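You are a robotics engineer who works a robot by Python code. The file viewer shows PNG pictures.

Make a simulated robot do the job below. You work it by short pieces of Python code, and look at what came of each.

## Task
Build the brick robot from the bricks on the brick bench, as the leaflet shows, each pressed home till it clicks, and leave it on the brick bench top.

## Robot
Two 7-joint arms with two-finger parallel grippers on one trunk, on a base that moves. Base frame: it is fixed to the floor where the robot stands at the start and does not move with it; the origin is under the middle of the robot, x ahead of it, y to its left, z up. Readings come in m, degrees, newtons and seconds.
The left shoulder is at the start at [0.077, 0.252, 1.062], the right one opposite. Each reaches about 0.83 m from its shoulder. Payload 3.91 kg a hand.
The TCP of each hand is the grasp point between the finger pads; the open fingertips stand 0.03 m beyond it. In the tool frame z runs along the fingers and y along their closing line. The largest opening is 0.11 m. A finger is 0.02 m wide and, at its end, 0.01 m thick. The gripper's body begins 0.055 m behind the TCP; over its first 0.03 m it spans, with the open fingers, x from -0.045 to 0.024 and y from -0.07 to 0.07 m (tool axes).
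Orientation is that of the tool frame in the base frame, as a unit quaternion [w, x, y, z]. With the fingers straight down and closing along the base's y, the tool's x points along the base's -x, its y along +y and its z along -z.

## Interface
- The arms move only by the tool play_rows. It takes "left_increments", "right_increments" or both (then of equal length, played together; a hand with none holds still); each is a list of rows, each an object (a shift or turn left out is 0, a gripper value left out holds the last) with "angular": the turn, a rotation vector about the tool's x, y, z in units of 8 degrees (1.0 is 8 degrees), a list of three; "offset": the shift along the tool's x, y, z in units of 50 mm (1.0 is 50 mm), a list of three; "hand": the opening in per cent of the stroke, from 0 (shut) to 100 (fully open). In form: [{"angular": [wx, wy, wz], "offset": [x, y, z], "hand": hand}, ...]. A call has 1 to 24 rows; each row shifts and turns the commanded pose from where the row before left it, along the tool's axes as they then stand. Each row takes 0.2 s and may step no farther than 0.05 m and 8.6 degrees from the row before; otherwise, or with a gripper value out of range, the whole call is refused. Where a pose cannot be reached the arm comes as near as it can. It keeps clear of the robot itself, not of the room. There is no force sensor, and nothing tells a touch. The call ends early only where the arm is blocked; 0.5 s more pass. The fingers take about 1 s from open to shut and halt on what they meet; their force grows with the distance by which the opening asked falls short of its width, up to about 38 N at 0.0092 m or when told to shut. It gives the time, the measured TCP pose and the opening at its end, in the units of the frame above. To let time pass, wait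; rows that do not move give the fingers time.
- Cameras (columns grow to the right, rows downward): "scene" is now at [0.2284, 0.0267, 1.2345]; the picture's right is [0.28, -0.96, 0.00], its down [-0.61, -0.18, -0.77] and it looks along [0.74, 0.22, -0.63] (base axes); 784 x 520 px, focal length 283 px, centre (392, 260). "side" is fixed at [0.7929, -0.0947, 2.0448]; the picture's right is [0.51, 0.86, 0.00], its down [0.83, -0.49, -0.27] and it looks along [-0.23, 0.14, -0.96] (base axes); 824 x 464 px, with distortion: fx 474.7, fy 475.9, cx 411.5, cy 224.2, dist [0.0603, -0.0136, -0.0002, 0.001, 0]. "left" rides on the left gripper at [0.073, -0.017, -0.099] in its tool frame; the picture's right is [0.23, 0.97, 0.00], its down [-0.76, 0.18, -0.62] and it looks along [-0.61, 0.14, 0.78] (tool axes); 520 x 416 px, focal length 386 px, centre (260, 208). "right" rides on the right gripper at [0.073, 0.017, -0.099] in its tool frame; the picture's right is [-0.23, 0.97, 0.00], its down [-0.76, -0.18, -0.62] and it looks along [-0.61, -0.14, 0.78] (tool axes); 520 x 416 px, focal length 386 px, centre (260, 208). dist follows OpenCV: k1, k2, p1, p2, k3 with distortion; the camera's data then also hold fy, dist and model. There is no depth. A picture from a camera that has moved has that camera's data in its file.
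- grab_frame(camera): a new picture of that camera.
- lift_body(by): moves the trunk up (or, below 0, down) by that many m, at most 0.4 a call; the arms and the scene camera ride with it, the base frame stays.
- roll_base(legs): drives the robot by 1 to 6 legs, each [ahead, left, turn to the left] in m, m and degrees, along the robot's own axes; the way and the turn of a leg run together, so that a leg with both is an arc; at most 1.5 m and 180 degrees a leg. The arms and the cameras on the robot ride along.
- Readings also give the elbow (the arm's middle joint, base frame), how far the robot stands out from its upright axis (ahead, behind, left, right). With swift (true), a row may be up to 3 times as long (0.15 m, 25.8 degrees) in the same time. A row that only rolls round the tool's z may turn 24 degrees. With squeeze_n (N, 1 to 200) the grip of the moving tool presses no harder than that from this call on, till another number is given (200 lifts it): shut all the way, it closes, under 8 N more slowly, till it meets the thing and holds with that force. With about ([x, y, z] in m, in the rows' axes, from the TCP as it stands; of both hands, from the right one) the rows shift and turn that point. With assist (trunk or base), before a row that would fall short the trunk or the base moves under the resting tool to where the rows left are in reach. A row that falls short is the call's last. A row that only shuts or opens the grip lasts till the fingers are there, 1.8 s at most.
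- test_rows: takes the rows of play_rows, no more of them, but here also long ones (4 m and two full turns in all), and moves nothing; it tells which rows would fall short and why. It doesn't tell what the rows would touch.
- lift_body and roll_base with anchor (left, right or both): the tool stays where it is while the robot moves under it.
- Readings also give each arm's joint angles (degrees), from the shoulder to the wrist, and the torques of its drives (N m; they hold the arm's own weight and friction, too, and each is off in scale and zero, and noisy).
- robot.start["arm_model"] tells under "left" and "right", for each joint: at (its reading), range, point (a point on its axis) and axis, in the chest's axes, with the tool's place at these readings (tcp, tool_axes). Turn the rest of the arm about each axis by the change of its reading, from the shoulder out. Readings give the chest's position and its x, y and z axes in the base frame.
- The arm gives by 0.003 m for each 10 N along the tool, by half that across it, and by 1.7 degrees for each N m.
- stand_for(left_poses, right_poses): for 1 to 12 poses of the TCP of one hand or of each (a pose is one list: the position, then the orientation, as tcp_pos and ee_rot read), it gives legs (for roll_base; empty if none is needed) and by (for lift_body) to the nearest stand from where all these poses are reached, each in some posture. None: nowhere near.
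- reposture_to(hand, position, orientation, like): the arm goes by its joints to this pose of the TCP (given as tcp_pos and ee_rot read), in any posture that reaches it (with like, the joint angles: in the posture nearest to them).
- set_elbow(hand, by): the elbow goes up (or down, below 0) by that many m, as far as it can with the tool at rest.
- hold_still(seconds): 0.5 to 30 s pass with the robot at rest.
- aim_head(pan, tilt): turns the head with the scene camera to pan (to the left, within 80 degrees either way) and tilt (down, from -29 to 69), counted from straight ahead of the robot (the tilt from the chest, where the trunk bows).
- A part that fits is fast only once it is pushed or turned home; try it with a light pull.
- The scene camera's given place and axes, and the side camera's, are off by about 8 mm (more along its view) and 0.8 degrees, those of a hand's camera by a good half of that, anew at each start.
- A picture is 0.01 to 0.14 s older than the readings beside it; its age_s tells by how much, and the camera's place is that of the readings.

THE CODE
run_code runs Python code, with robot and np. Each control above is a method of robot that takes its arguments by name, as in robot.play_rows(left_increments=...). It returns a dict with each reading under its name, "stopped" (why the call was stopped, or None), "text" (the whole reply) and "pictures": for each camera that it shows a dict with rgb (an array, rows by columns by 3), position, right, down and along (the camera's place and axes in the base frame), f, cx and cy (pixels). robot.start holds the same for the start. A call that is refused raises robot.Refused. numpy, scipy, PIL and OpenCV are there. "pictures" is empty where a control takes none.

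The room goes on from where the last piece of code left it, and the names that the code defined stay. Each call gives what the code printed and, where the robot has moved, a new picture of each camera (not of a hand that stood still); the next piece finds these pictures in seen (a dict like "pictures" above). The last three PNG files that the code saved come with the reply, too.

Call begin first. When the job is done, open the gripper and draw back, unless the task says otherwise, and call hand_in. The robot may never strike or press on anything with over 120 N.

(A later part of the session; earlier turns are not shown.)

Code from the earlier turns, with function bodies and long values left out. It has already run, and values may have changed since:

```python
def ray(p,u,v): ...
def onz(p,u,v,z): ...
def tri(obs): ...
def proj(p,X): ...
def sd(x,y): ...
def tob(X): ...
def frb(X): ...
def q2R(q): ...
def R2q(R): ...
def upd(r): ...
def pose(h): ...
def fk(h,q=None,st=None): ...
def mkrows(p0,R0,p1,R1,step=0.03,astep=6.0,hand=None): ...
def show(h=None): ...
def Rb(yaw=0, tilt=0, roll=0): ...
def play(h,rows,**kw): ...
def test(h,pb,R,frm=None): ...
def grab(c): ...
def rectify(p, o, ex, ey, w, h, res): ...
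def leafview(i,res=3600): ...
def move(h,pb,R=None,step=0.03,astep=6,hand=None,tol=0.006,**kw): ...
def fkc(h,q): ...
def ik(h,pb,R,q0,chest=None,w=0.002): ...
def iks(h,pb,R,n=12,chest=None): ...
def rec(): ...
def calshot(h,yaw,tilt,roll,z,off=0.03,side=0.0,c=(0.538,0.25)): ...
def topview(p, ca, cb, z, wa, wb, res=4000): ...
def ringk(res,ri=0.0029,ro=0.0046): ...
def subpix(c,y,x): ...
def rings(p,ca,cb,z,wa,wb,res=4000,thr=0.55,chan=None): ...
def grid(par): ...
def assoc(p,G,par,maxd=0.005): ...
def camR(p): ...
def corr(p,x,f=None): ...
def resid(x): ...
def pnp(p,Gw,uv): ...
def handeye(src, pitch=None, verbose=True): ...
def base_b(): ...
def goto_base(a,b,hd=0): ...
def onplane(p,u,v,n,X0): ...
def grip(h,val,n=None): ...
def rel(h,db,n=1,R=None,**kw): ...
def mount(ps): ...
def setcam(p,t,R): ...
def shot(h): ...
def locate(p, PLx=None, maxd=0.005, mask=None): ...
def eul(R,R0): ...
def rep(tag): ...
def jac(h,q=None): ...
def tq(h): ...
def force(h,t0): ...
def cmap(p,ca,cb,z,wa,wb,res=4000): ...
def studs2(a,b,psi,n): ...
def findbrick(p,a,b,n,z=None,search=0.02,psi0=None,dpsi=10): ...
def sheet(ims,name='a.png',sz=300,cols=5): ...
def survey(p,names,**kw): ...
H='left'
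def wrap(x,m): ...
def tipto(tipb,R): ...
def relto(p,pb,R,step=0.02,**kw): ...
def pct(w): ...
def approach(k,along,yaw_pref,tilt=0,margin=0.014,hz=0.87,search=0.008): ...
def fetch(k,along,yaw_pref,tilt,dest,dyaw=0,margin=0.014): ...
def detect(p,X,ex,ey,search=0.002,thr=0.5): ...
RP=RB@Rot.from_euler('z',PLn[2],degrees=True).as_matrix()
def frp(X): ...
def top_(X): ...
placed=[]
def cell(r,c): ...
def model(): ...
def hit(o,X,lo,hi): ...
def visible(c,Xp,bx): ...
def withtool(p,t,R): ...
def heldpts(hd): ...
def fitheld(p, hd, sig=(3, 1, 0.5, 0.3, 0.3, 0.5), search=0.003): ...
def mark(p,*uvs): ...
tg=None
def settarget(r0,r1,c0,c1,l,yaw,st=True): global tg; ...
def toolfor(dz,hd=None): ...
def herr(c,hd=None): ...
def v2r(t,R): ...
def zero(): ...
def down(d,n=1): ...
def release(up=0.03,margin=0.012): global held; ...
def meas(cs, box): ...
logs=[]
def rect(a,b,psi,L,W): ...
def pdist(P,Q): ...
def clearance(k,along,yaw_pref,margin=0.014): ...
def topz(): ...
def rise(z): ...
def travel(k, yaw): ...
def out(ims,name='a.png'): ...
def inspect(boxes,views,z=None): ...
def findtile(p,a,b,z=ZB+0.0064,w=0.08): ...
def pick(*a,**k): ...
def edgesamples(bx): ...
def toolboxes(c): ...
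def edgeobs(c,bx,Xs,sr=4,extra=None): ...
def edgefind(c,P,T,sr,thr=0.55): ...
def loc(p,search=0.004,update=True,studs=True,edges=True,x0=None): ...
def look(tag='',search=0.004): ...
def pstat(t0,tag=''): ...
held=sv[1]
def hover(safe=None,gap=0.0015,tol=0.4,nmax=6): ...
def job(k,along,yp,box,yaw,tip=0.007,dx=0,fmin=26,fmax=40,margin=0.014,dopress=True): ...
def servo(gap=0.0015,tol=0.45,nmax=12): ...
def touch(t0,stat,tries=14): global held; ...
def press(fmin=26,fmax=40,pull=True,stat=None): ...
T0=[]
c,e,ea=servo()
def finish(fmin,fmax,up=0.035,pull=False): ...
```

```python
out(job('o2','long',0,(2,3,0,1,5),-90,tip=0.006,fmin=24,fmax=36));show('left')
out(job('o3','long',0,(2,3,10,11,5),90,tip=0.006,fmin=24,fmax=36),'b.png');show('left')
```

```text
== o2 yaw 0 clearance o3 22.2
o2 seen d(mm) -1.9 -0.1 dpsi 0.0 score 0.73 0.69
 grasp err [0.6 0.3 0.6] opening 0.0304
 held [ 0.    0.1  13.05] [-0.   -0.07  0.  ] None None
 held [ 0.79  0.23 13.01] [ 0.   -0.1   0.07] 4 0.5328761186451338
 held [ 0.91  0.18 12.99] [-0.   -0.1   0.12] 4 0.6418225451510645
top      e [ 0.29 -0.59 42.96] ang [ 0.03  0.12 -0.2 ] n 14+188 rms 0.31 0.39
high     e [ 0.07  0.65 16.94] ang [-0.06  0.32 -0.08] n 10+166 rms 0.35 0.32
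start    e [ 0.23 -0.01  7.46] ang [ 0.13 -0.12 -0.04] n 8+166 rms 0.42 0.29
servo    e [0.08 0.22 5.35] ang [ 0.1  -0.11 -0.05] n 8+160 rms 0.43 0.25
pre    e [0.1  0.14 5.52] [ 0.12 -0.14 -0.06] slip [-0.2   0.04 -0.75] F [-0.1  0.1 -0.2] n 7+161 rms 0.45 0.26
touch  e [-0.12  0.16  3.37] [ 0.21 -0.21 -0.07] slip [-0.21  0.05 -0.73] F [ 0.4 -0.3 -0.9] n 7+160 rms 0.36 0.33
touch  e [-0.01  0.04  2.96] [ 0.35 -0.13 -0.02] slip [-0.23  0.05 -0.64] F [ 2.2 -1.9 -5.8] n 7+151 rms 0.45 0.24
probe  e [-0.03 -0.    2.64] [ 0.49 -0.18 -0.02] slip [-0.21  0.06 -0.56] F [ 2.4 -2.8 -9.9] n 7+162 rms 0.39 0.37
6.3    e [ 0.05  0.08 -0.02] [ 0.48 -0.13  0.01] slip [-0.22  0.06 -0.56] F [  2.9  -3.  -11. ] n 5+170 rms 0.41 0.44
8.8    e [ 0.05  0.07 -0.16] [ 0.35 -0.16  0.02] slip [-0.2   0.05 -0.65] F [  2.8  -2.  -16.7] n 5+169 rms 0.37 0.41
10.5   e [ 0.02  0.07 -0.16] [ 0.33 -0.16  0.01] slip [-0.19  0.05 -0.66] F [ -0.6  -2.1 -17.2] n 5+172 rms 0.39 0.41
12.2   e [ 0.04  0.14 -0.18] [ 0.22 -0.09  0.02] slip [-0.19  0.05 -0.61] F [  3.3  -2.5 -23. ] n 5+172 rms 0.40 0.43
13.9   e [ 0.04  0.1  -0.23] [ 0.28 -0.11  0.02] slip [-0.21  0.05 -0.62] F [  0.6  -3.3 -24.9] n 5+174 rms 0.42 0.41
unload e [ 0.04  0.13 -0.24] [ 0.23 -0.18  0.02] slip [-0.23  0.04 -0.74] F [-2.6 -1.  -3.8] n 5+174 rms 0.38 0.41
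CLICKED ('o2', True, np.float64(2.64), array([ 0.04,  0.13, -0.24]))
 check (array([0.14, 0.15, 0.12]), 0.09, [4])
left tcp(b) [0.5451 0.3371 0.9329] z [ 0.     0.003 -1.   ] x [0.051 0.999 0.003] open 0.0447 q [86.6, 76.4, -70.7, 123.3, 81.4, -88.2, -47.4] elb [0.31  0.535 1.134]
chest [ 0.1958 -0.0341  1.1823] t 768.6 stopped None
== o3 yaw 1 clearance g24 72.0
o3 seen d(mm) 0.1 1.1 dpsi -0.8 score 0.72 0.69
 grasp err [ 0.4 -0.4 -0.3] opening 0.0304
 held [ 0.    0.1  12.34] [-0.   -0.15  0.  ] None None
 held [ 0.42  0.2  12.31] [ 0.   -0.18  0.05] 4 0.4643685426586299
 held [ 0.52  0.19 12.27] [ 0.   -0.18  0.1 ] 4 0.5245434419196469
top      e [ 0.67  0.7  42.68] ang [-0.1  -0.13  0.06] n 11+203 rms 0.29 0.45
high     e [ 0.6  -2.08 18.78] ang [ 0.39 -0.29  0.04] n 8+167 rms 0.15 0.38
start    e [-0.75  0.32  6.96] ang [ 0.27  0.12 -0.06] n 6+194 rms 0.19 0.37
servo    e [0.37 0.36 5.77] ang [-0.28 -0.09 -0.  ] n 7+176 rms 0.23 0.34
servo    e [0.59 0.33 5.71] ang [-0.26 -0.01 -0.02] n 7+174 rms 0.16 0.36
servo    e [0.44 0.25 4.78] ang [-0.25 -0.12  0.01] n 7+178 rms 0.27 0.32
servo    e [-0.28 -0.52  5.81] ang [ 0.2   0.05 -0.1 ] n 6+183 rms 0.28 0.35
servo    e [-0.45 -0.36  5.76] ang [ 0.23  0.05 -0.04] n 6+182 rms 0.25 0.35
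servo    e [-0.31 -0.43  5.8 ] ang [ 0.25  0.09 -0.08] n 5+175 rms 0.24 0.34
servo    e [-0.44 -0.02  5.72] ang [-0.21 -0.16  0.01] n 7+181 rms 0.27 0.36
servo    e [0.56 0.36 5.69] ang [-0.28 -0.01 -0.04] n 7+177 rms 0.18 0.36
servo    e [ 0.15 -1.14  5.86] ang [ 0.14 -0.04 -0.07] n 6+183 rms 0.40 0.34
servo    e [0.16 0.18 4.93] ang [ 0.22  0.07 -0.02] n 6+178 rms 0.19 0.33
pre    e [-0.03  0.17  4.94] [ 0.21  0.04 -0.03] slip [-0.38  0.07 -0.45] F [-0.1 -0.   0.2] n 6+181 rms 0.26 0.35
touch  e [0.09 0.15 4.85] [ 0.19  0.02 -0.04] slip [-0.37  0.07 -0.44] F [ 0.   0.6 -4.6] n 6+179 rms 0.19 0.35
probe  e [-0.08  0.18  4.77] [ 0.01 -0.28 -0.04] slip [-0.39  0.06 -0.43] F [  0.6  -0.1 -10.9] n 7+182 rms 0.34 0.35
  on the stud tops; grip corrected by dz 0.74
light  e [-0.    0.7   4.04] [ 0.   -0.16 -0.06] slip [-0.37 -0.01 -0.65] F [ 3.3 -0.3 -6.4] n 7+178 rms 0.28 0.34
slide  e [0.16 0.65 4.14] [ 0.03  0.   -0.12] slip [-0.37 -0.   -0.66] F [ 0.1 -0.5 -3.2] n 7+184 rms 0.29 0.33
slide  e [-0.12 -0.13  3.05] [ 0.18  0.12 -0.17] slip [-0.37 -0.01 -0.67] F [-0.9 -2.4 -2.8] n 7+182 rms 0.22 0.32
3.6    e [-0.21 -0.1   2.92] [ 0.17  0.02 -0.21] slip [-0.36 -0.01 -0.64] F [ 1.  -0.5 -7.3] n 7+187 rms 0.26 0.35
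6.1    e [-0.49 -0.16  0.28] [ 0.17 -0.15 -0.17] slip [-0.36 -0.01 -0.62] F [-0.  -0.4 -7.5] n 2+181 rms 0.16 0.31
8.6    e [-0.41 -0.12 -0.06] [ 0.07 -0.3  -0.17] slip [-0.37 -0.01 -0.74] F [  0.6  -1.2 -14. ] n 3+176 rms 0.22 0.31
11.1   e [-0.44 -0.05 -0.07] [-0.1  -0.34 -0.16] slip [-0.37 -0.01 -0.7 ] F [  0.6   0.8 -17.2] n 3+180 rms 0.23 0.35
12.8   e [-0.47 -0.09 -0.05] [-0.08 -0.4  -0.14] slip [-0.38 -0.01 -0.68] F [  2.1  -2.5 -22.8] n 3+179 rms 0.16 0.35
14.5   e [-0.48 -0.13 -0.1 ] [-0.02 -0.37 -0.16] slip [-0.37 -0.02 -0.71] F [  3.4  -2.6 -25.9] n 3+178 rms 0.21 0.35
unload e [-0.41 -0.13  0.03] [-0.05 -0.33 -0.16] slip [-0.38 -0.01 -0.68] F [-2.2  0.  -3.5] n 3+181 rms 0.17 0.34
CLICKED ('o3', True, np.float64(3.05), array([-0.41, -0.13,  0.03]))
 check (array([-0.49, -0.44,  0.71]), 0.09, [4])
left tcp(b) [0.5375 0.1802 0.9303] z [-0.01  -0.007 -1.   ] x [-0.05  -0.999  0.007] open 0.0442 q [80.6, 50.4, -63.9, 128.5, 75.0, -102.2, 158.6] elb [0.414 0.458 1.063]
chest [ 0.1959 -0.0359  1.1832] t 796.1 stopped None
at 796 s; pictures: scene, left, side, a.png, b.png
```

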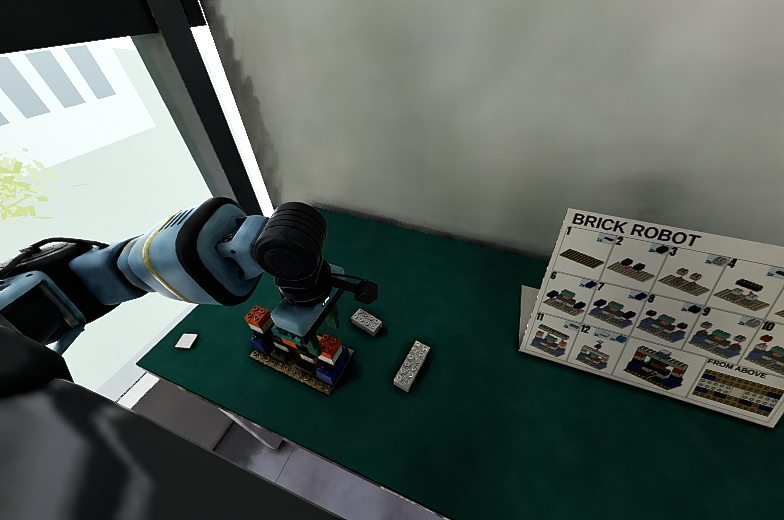

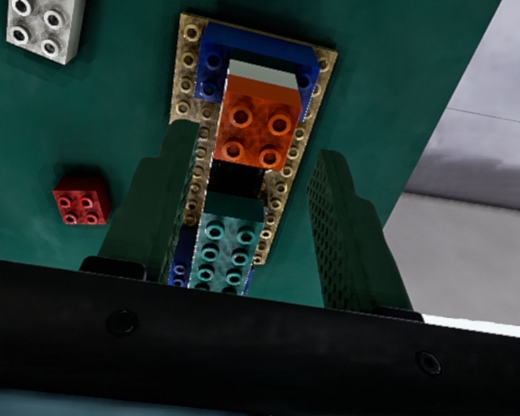

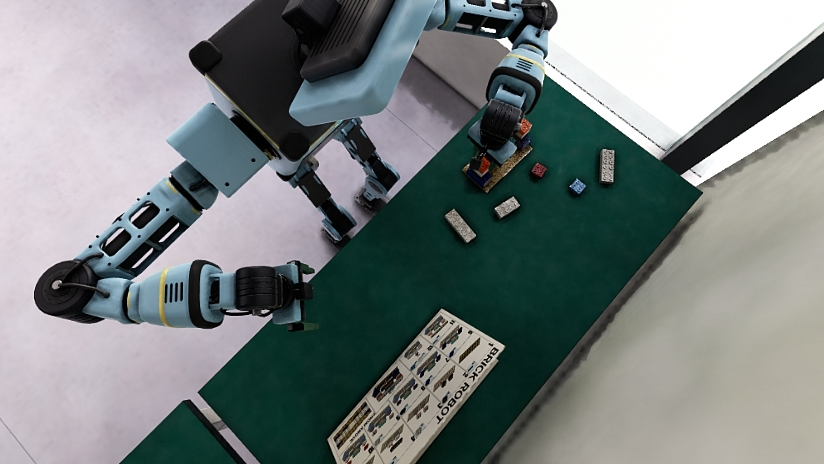

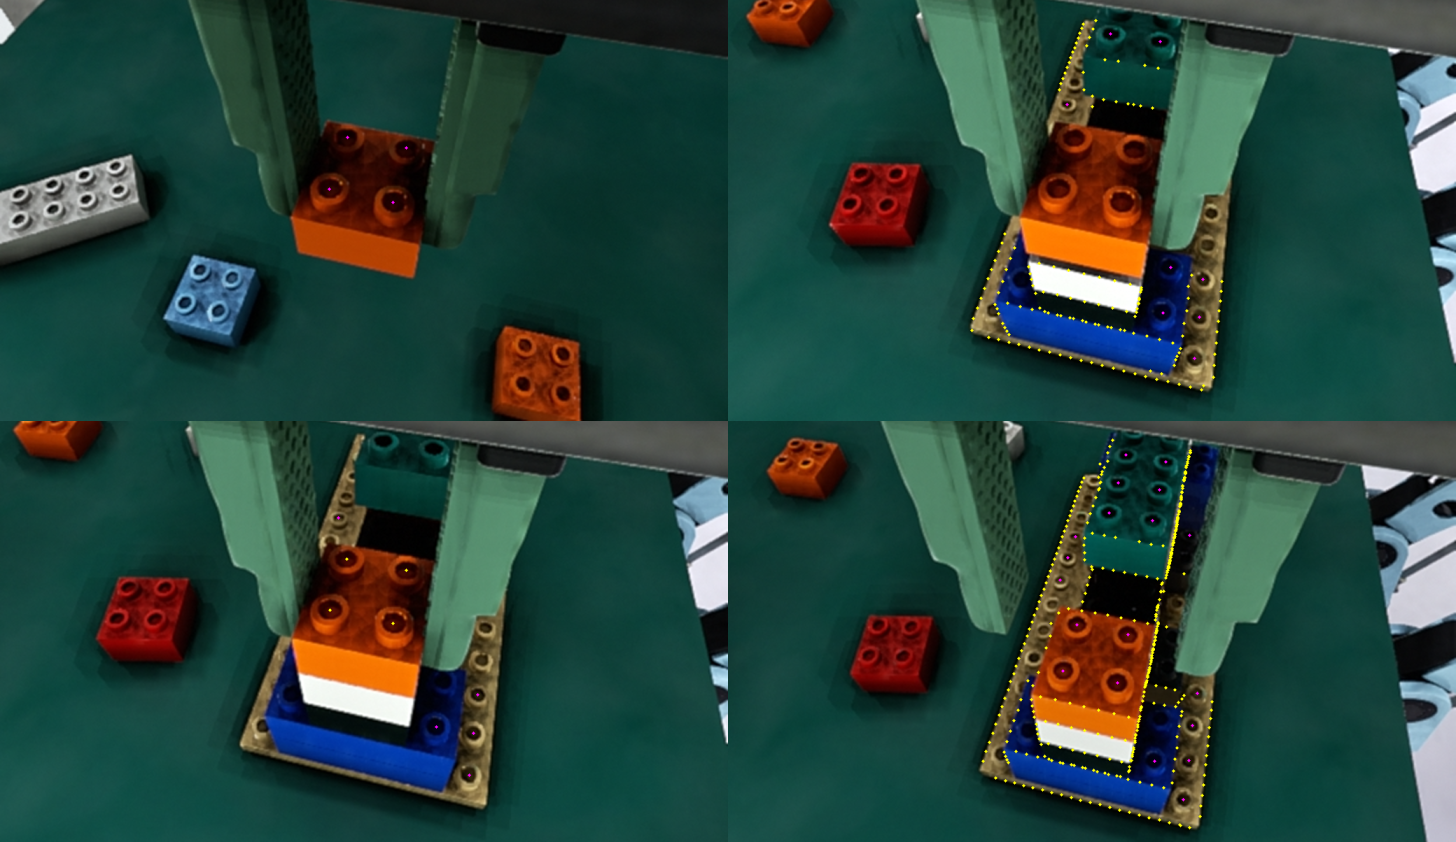

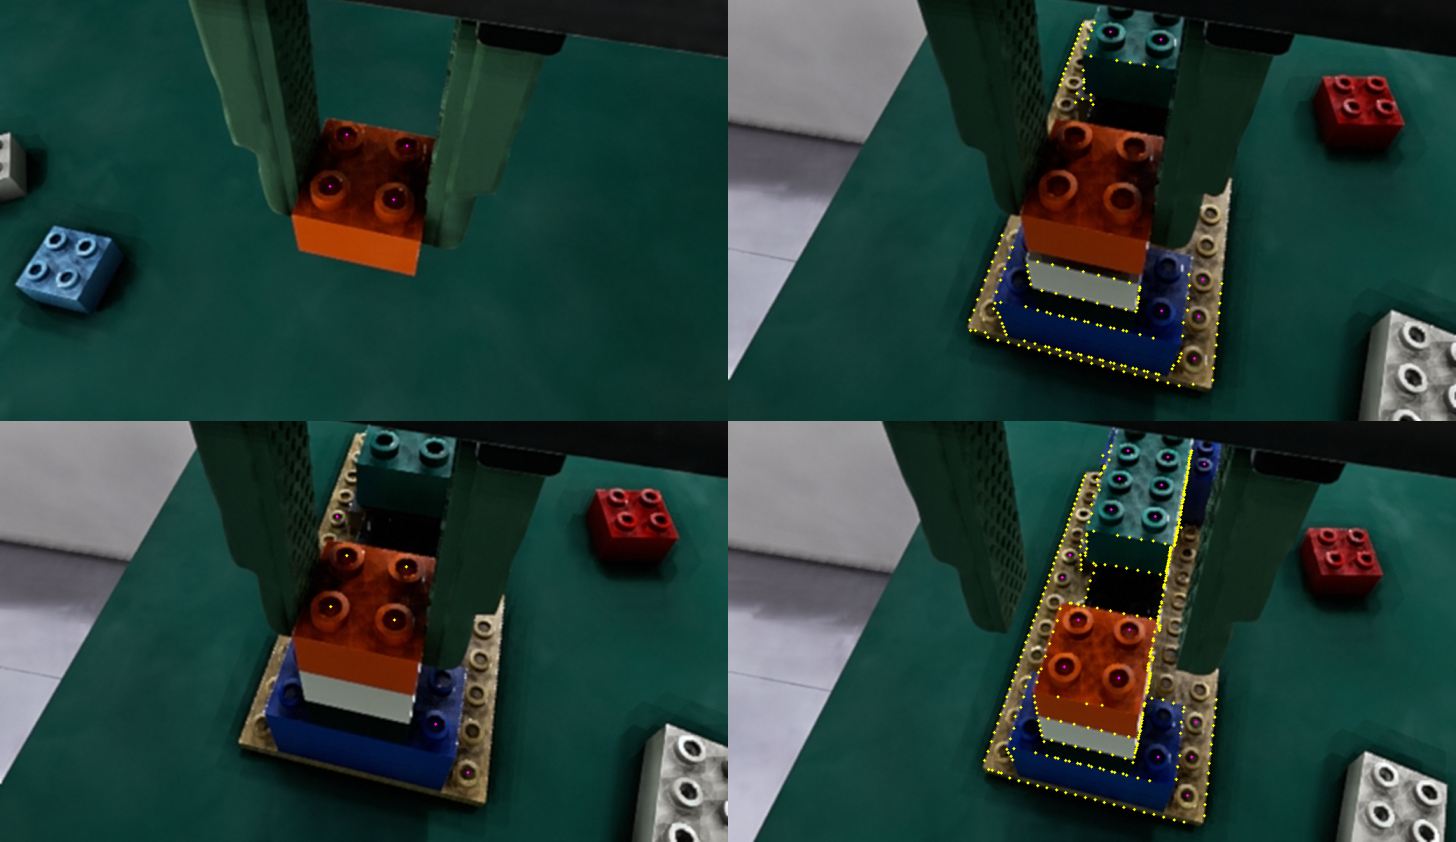

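```python
rise(0.945)
tops=[b for b in placed if b[4]==5]
ims=inspect(tops,[(0.54,0.22,60),(0.54,0.255,-5),(0.54,0.29,-70)],z=0.945);out(ims,'b.png')
goto_base(0.20,-0.03)
out(job('g26a','short',-55,(2,3,0,5,6),-90,tip=0.005,dopress=False));show('left')
```

```text
seat (2, 3, 4, 7, 5) (array([ 0.08, -0.  , -0.06]), 0.34, [8, 8, 8])
  seat (2, 3, 0, 1, 5) (array([-0.27, -0.06, -0.32]), 0.26, [3, 2, 3])
  seat (2, 3, 10, 11, 5) (array([-0.07,  0.25, -0.05]), 0.47, [2, 2, 2])
base (array([ 0.1994, -0.028 ]), 0.5) None
== g26a yaw -55 clearance lb 58.4
g26a seen d(mm) 1.3 0.5 dpsi -0.1 score 0.73 0.7
 grasp err [-0.1 -0.5 -0.1] opening 0.0304
 held [ 0.    0.1  11.73] [-0.   -0.19  0.  ] None None
 held [ 0.11  0.19 11.73] [-0.   -0.21  0.14] 12 0.18404606620658412
 held [ 0.12  0.21 11.68] [-0.   -0.22  0.13] 12 0.20973017323628326
high     e [ 1.74  1.24 16.76] ang [-0.79 -0.06 -0.21] n 6+104 rms 0.31 0.36
start    e [-0.39 -0.16  6.76] ang [ 0.29 -0.08  0.28] n 5+60 rms 0.27 0.18
servo    e [0.38 0.29 6.11] ang [ 0.32 -0.06  0.37] n 5+49 rms 0.24 0.22
servo    e [0.19 0.35 5.88] ang [ 0.4  -0.11  0.35] n 6+51 rms 0.37 0.30
servo    e [-0.74 -0.02  5.24] ang [ 0.19 -0.15  0.1 ] n 5+51 rms 0.30 0.20
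servo    e [-0.68 -0.12  6.17] ang [ 0.14 -0.16  0.2 ] n 4+60 rms 0.30 0.19
servo    e [-0.38 -0.77  5.35] ang [-0.03 -0.17 -0.15] n 4+64 rms 0.30 0.12
servo    e [-0.16 -0.68  5.46] ang [-0.22  0.27 -0.04] n 4+67 rms 0.28 0.15
servo    e [-0.21  0.15  5.32] ang [-0.21  0.3  -0.06] n 5+60 rms 0.25 0.16
left tcp(b) [0.5429 0.305  0.9221] z [-0.003  0.005 -1.   ] x [0.055 0.998 0.005] open 0.0304 q [81.4, 76.0, -68.1, 133.5, 78.6, -89.0, -37.4] elb [0.347 0.543 1.127]
chest [ 0.2352 -0.0282  1.1809] t 820.1 stopped None
at 820 s; pictures: scene, right, left, side, b.png, a.png
```

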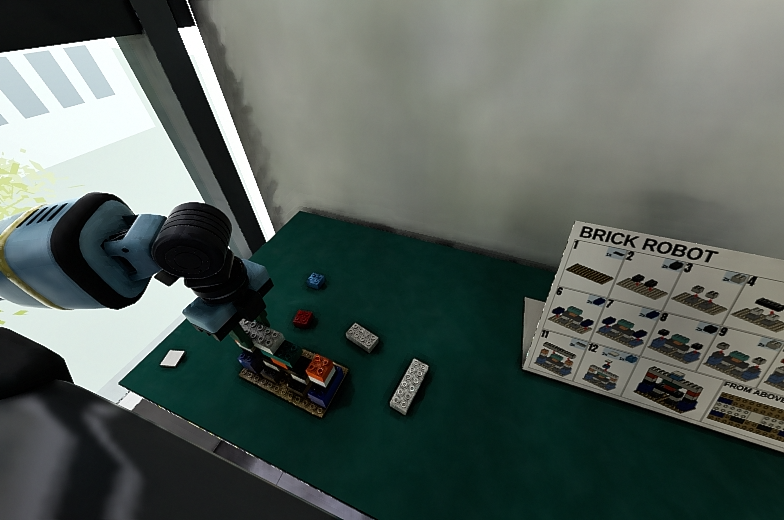

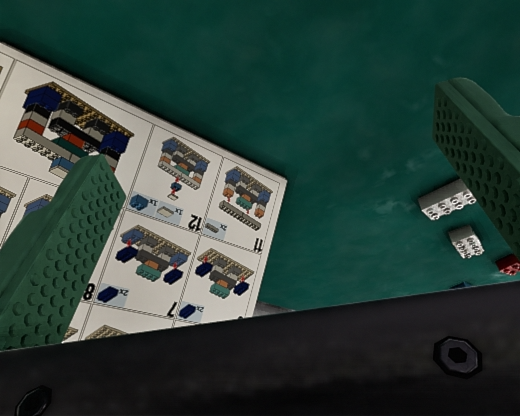

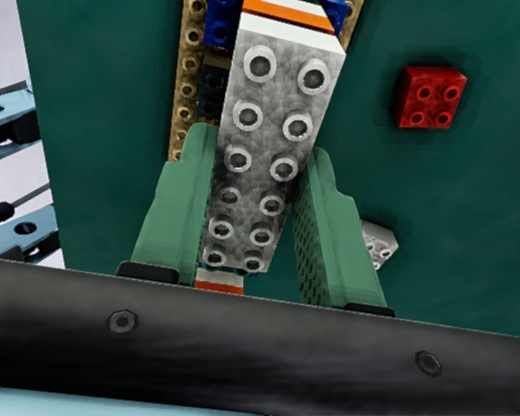

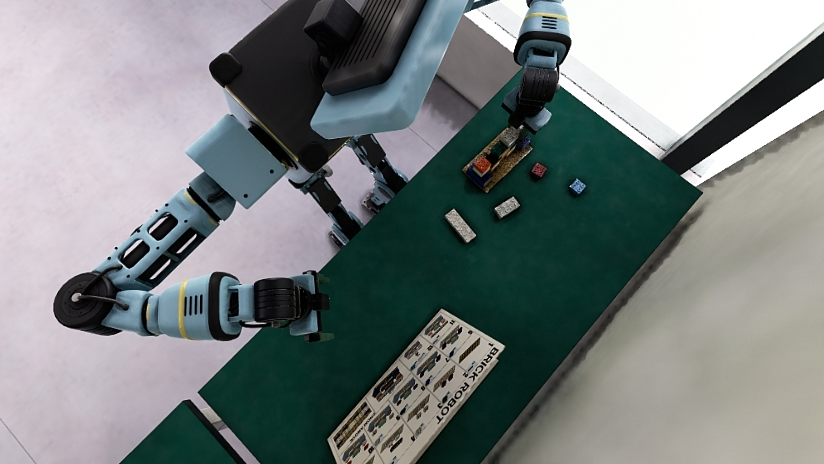

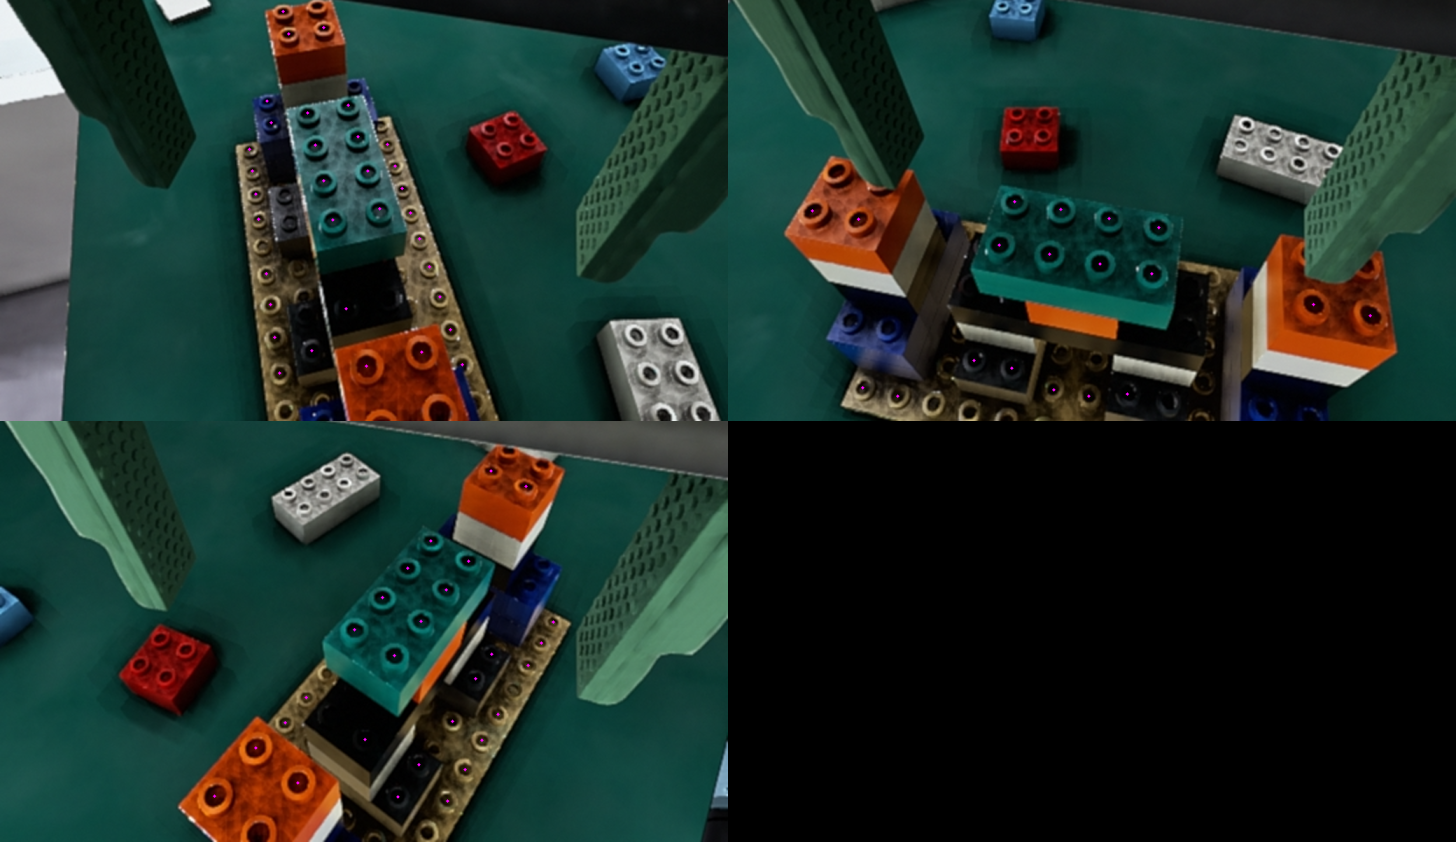

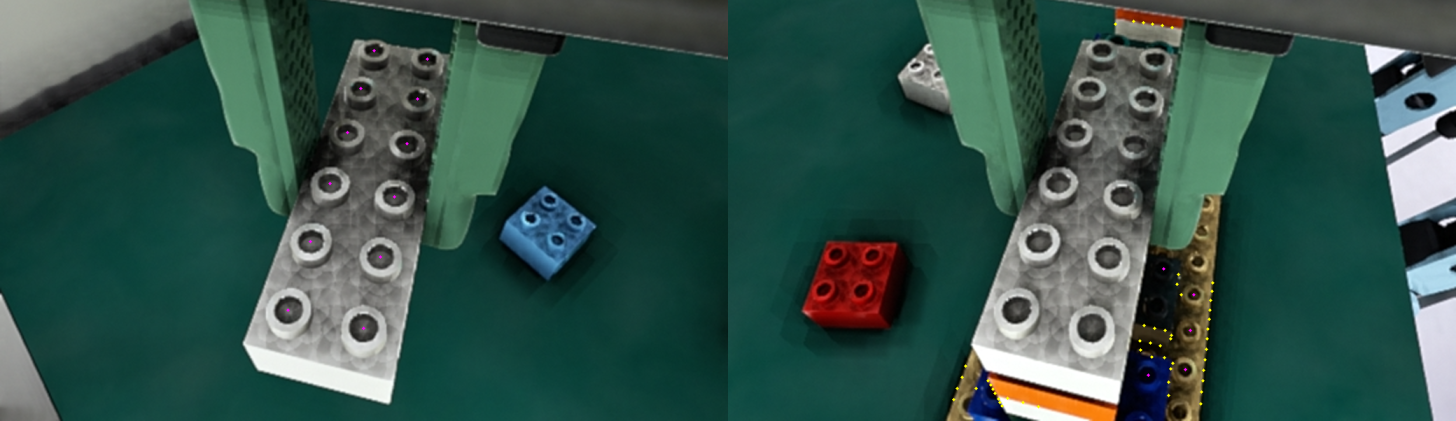

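```python
out(finish(32,40))
```

```text
pre    e [-0.33  0.2   5.1 ] [-0.24  0.32  0.04] slip [-0.18  0.01 -0.09] F [ 0.3 -0.1  0. ] n 5+60 rms 0.24 0.23
touch  e [-0.51  0.41  4.6 ] [-0.16  0.2  -0.01] slip [-0.18  0.01 -0.09] F [ 0.4 -0.2 -3.6] n 5+53 rms 0.22 0.21
probe  e [-0.45  0.72  4.18] [-0.5  -0.03 -0.14] slip [-0.17  0.   -0.09] F [ 1.4 -0.9 -8.6] n 5+54 rms 0.34 0.19
5.8    e [-0.3   0.79  4.25] [-0.56 -0.04  0.01] slip [-0.17  0.01 -0.1 ] F [  2.2  -1.7 -16.2] n 5+54 rms 0.22 0.22
8.3    e [-0.2   0.75  4.5 ] [-0.47 -0.03  0.19] slip [-0.16 -0.01 -0.11] F [  2.4  -2.2 -21. ] n 5+53 rms 0.23 0.30
10.8   e [-0.44  0.96  3.86] [-0.83 -0.13 -0.24] slip [-0.15 -0.02 -0.11] F [  2.6  -2.8 -27.6] n 5+54 rms 0.48 0.18
12.5   e [-0.26  0.87  3.73] [-0.78 -0.07 -0.12] slip [-0.15 -0.02 -0.11] F [  3.4  -3.  -30.1] n 6+53 rms 0.49 0.19
14.2   e [-0.16  0.93  3.39] [-0.91 -0.02 -0.17] slip [-0.13 -0.03 -0.24] F [  4.8  -4.3 -32.7] n 5+54 rms 0.26 0.20
15.9   e [-0.1   0.86  3.65] [-0.7  -0.05 -0.01] slip [-0.08 -0.06 -0.37] F [  5.5  -5.2 -40.3] n 6+53 rms 0.22 0.19
unload e [-0.22  0.93  3.7 ] [-0.72  0.14 -0.13] slip [-0.05 -0.09 -0.43] F [ 0.6 -1.2 -2.3] n 5+52 rms 0.28 0.19
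NOT SEATED ('g26a', False, np.float64(4.18), array([-0.22,  0.93,  3.7 ]))
Traceback (most recent call last):
  File "code61", line 2, in <module>
    out(finish(32,40))
        ~~~~~~^^^^^^^
  File "code58", line 4, in finish
    if not ok: out([im]);raise RuntimeError('not seated')
                         ^^^^^^^^^^^^^^^^^^^^^^^^^^^^^^^^
RuntimeError: not seated
at 825 s; pictures: scene, side, a.png
```

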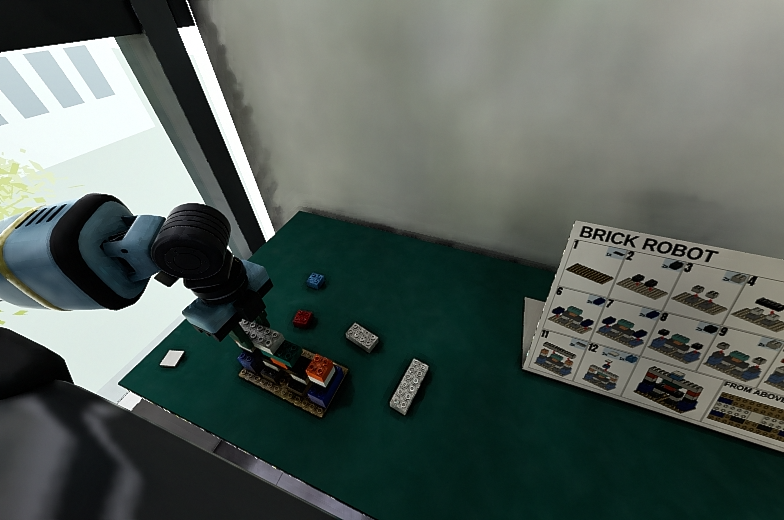

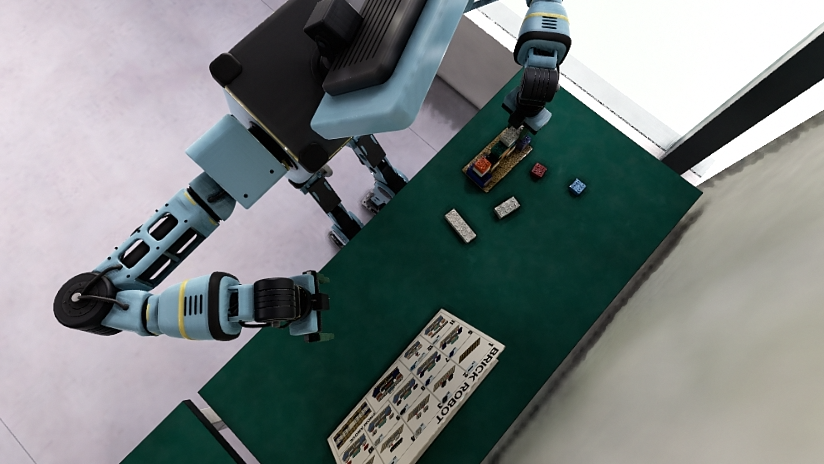

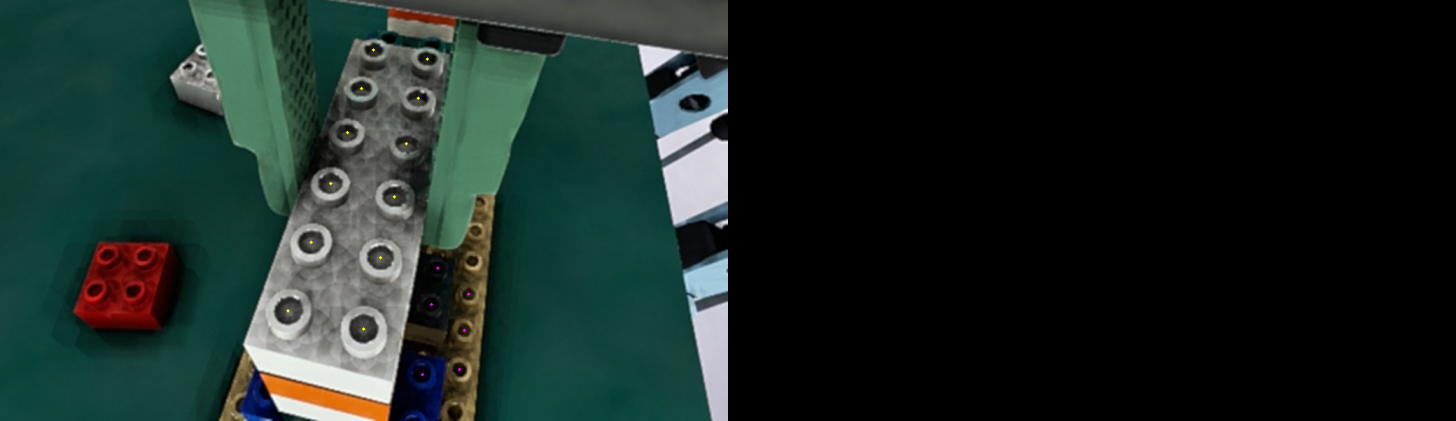

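```python
def toforce(t0,stat,Ft,st,tag,zstop=None,maxn=10):
    for i in range(maxn):
        F=st[4];df=-F[2]-Ft
        if abs(df)<2.2 or (zstop is not None and st[2][2]<zstop): break
        d=np.clip(-df/2.7,-8,3.0)
        if -F[2]<2: d=max(st[2][2]-4.2,0)+1.2
        down(d/1000);st=stat(t0,tag)
    return st
def seat(fins,fmin,offs=None,stat=None,t0=None):
    stat=stat or pstat;t0=zero() if t0 is None else t0;st=stat(t0,'pre')
    xs=(tg['R'][:,0]@RP)[:2];ys=(tg['R'][:,1]@RP)[:2]
    offs=offs or [(0,0),(-.5,0),(.5,0),(0,.5),(0,-.5),(-1,0),(1,0)]
    for k,(ox,oy) in enumerate(offs):
        st=toforce(t0,stat,5,st,'light',zstop=2.0);o=ox*xs+oy*ys
        for i in range(4):
            e,F=st[2],st[4]
            if np.hypot(*(o-e[:2]))<0.3 or e[2]<3.2: break
            d=np.clip(o-e[:2],-0.9,0.9);dzc=np.clip((F[2]+5)/2.7,-1,1)
            play(H,[{'offset':(tg['R'].T@RP@np.array([d[0],d[1],-dzc])/50).tolist()}]);st=stat(t0,'slide')
        st=toforce(t0,stat,fins,st,'try',zstop=1.8)
        if st[2][2]<2.6: break
    else:
        st=toforce(t0,stat,2,st,'off');raise RuntimeError('did not enter')
    st=toforce(t0,stat,fmin,st,'home');c,hh=st[:2];im=mark(c,c['uv'],c['euv'])
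    down(-abs(st[4][2])/2.7/1000,2);st=stat(t0,'unload');logs.append((held['k'],st[2][2]<0.9,st[2].round(2)))
    return st[2][2]<0.9,im
down(-0.004);p=shot(H);held=fitheld(p,held,sig=(1,.2,.5,.1,.5,.2));print(held['dx'],held['t'])
c,e,ea=servo()
ok,im=seat(24,33);out([im])
```

```text
[-0.0605 -0.0521 -0.0831  0.0028 -0.4828  0.0253] [0.0003 0.0002 0.0116]
start    e [0.26 0.09 7.68] ang [-0.55  0.23  0.06] n 6+62 rms 0.40 0.16
servo    e [-0.45  0.96  5.84] ang [-0.47 -0.23  0.02] n 5+54 rms 0.33 0.26
servo    e [-0.15 -0.06  5.28] ang [ 0.1  -0.15  0.01] n 5+53 rms 0.18 0.20
pre    e [-0.14 -0.08  5.14] [ 0.02 -0.16 -0.09] slip [-0.    0.03  0.01] F [-0.2  0.1  0.1] n 5+51 rms 0.22 0.23
light  e [-0.06 -0.17  4.66] [-0.09 -0.13 -0.11] slip [0.   0.02 0.03] F [-0.5  1.3 -2.1] n 6+53 rms 0.32 0.19
light  e [ 0.   -0.17  4.67] [-0.14 -0.11 -0.09] slip [0.   0.02 0.02] F [-0.   0.6 -5. ] n 5+52 rms 0.21 0.23
try    e [ 0.06 -0.08  4.65] [-0.32 -0.19 -0.06] slip [0.01 0.01 0.01] F [  0.8  -0.3 -12.5] n 6+54 rms 0.41 0.26
try    e [-0.15  0.04  4.59] [-0.38 -0.39 -0.07] slip [ 0.03 -0.01  0.03] F [  0.6   1.6 -19. ] n 5+54 rms 0.28 0.23
try    e [-0.18  0.14  4.36] [-0.52 -0.4  -0.22] slip [ 0.02 -0.01  0.03] F [  2.9  -2.2 -22.5] n 6+53 rms 0.30 0.26
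light  e [-0.07  0.05  4.44] [-0.41 -0.23 -0.04] slip [ 0.03 -0.02  0.03] F [ -0.4  -1.3 -10. ] n 6+54 rms 0.45 0.22
light  e [ 0.05 -0.06  4.45] [-0.31 -0.11  0.06] slip [ 0.02 -0.    0.02] F [ 0.  -0.4 -3. ] n 5+52 rms 0.23 0.23
slide  e [-0.07  0.    4.61] [-0.32 -0.17 -0.03] slip [0.02 0.01 0.03] F [ 0.4 -0.5 -5.2] n 5+53 rms 0.19 0.25
slide  e [-0.27 -0.66  4.53] [-0.31 -0.22 -0.01] slip [ 0.03 -0.01  0.03] F [-0.5 -1.2 -3.7] n 6+55 rms 0.30 0.21
slide  e [-0.24 -0.67  4.5 ] [-0.35 -0.23 -0.14] slip [ 0.03 -0.01  0.03] F [ 0.6  0.3 -7.1] n 5+57 rms 0.27 0.17
try    e [-0.31 -0.64  4.44] [-0.41 -0.29 -0.22] slip [ 0.03 -0.    0.03] F [  1.   -0.5 -12.3] n 6+58 rms 0.26 0.17
try    e [-0.37 -0.65  4.52] [-0.4  -0.43 -0.19] slip [0.03 0.   0.02] F [  3.1  -1.6 -22.5] n 6+53 rms 0.26 0.21
light  e [-0.14 -0.71  4.57] [-0.31 -0.17 -0.08] slip [0.02 0.01 0.01] F [-0.8  0.6 -4.1] n 6+55 rms 0.29 0.22
slide  e [-0.07 -0.72  4.49] [-0.33 -0.13 -0.11] slip [0.02 0.01 0.01] F [ 3.   0.7 -7.7] n 6+56 rms 0.30 0.20
slide  e [ 0.33 -0.49  4.63] [-0.19 -0.07 -0.09] slip [ 0.01  0.03 -0.01] F [ 0.7  2.1 -3.8] n 6+52 rms 0.29 0.26
slide  e [0.57 1.09 4.12] [-0.15 -0.07 -0.03] slip [ 0.02  0.02 -0.01] F [-0.5  2.1 -2.6] n 3+55 rms 0.29 0.27
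slide  e [0.52 1.12 4.  ] [-0.09 -0.12 -0.03] slip [ 0.01  0.03 -0.01] F [-2.  -0.8 -4.1] n 3+55 rms 0.39 0.26
try    e [0.39 1.02 3.86] [ 0.14 -0.25 -0.08] slip [ 0.01  0.03 -0.03] F [ -0.6  -1.  -12.2] n 5+56 rms 0.31 0.24
try    e [0.44 0.93 3.77] [ 0.33 -0.25 -0.01] slip [ 0.    0.03 -0.04] F [ -1.4   0.4 -17.4] n 5+56 rms 0.30 0.25
try    e [0.33 0.99 4.03] [ 0.35 -0.29 -0.03] slip [ 0.    0.04 -0.04] F [ -0.    0.5 -24.1] n 5+55 rms 0.25 0.28
light  e [0.35 1.   4.26] [ 0.38 -0.22  0.03] slip [ 0.01  0.03 -0.02] F [-2.5  2.7 -8.6] n 4+56 rms 0.23 0.29
light  e [0.35 0.98 4.01] [ 0.33 -0.18 -0.02] slip [-0.01  0.04 -0.02] F [-2.8  1.1 -1.1] n 5+56 rms 0.23 0.24
light  e [0.35 0.99 3.92] [ 0.26 -0.21 -0.07] slip [-0.01  0.04 -0.01] F [-1.1 -0.1 -7. ] n 5+57 rms 0.20 0.25
slide  e [0.34 1.02 3.81] [ 0.17 -0.27 -0.08] slip [-0.02  0.05 -0.02] F [-2.5  0.5 -5.1] n 5+58 rms 0.24 0.25
slide  e [0.38 1.01 3.76] [ 0.15 -0.28 -0.01] slip [-0.02  0.05 -0.02] F [-0.5 -2.9 -2.7] n 5+57 rms 0.22 0.21
slide  e [0.37 0.85 3.83] [ 0.24 -0.37  0.07] slip [-0.02  0.05 -0.02] F [-1.6 -5.6 -5.9] n 4+60 rms 0.24 0.27
slide  e [0.29 0.82 3.74] [ 0.26 -0.36  0.05] slip [-0.02  0.06 -0.02] F [-2.3 -4.1 -5.6] n 5+55 rms 0.23 0.26
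try    e [0.22 0.07 2.78] [ 0.48 -0.21  0.18] slip [-0.02  0.06 -0.01] F [  0.6  -6.2 -10.3] n 5+57 rms 0.23 0.30
try    e [ 0.28 -0.05  2.49] [ 0.73 -0.41  0.39] slip [-0.02  0.06 -0.01] F [  0.   -6.9 -17.4] n 4+62 rms 0.26 0.42
try    e [0.14 0.08 1.16] [ 0.61 -0.38  0.19] slip [0.01 0.03 0.  ] F [  0.5  -7.7 -20.4] n 5+54 rms 0.30 0.37
home   e [0.27 0.26 0.79] [ 0.18 -0.36  0.32] slip [0.02 0.   0.04] F [  0.   -7.9 -26.4] n 4+57 rms 0.28 0.34
home   e [0.05 0.42 0.45] [-0.13 -0.38  0.19] slip [ 0.04 -0.    0.  ] F [  1.4  -8.8 -32.9] n 5+54 rms 0.21 0.33
unload e [ 0.23  0.48 -0.  ] [-0.24 -0.13  0.1 ] slip [ 0.04  0.01 -0.02] F [-0.2 -1.5 -1.9] n 5+59 rms 0.29 0.23
at 842 s; pictures: scene, left, side, a.png
```

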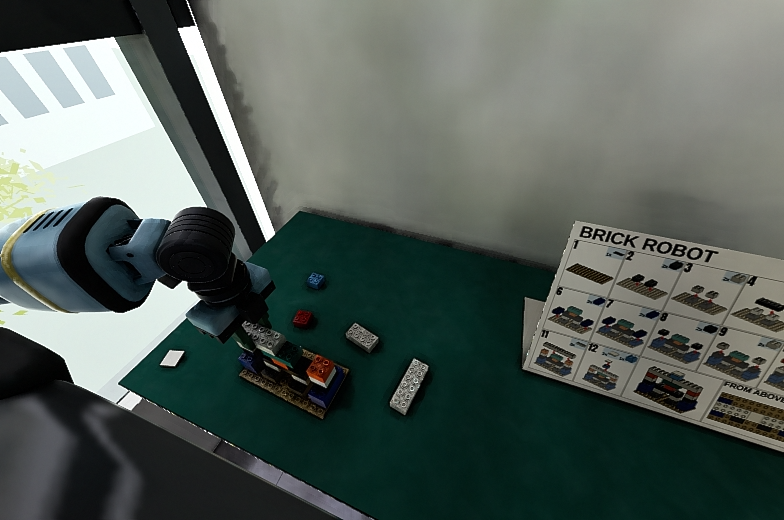

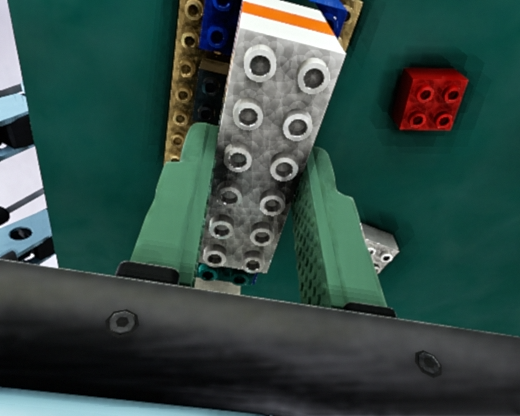

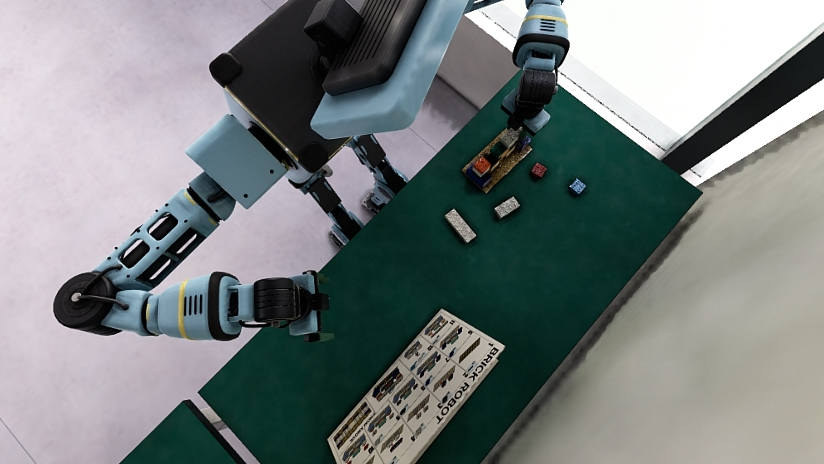

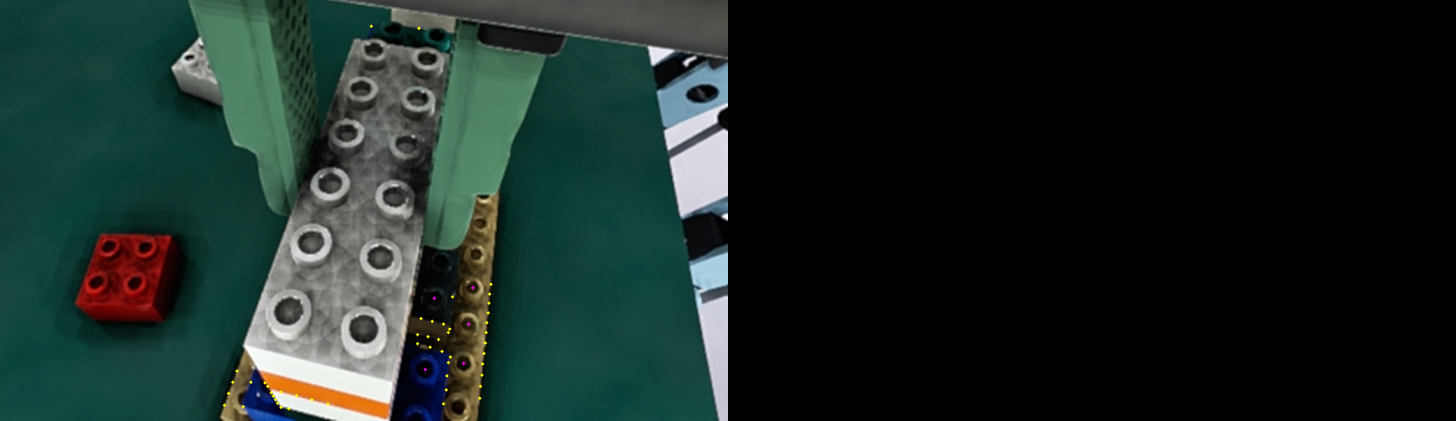

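```python
release(0.04);rise(0.962)
ims=inspect([(2,3,0,1,6,1),(2,3,4,5,6,1)],[(0.543,0.31,-85),(0.543,0.30,-5),(0.543,0.28,60)],z=0.962);out(ims)
show('left')
```

```text
seat (2, 3, 0, 1, 6) (array([ 0.11,  0.04, -0.32]), 0.24, [4, 4, 4])
  seat (2, 3, 4, 5, 6) (array([ 0.09,  0.01, -0.09]), 0.2, [4, 4, 4])
left tcp(b) [0.5438 0.2799 0.9628] z [ 0.002  0.001 -1.   ] x [-0.498 -0.867 -0.002] open 0.1098 q [84.0, 71.8, -63.2, 135.8, 83.4, -95.7, 121.4] elb [0.37  0.534 1.126]
chest [ 0.2337 -0.0276  1.1826] t 850.2 stopped None
at 850 s; pictures: scene, left, side, a.png
```

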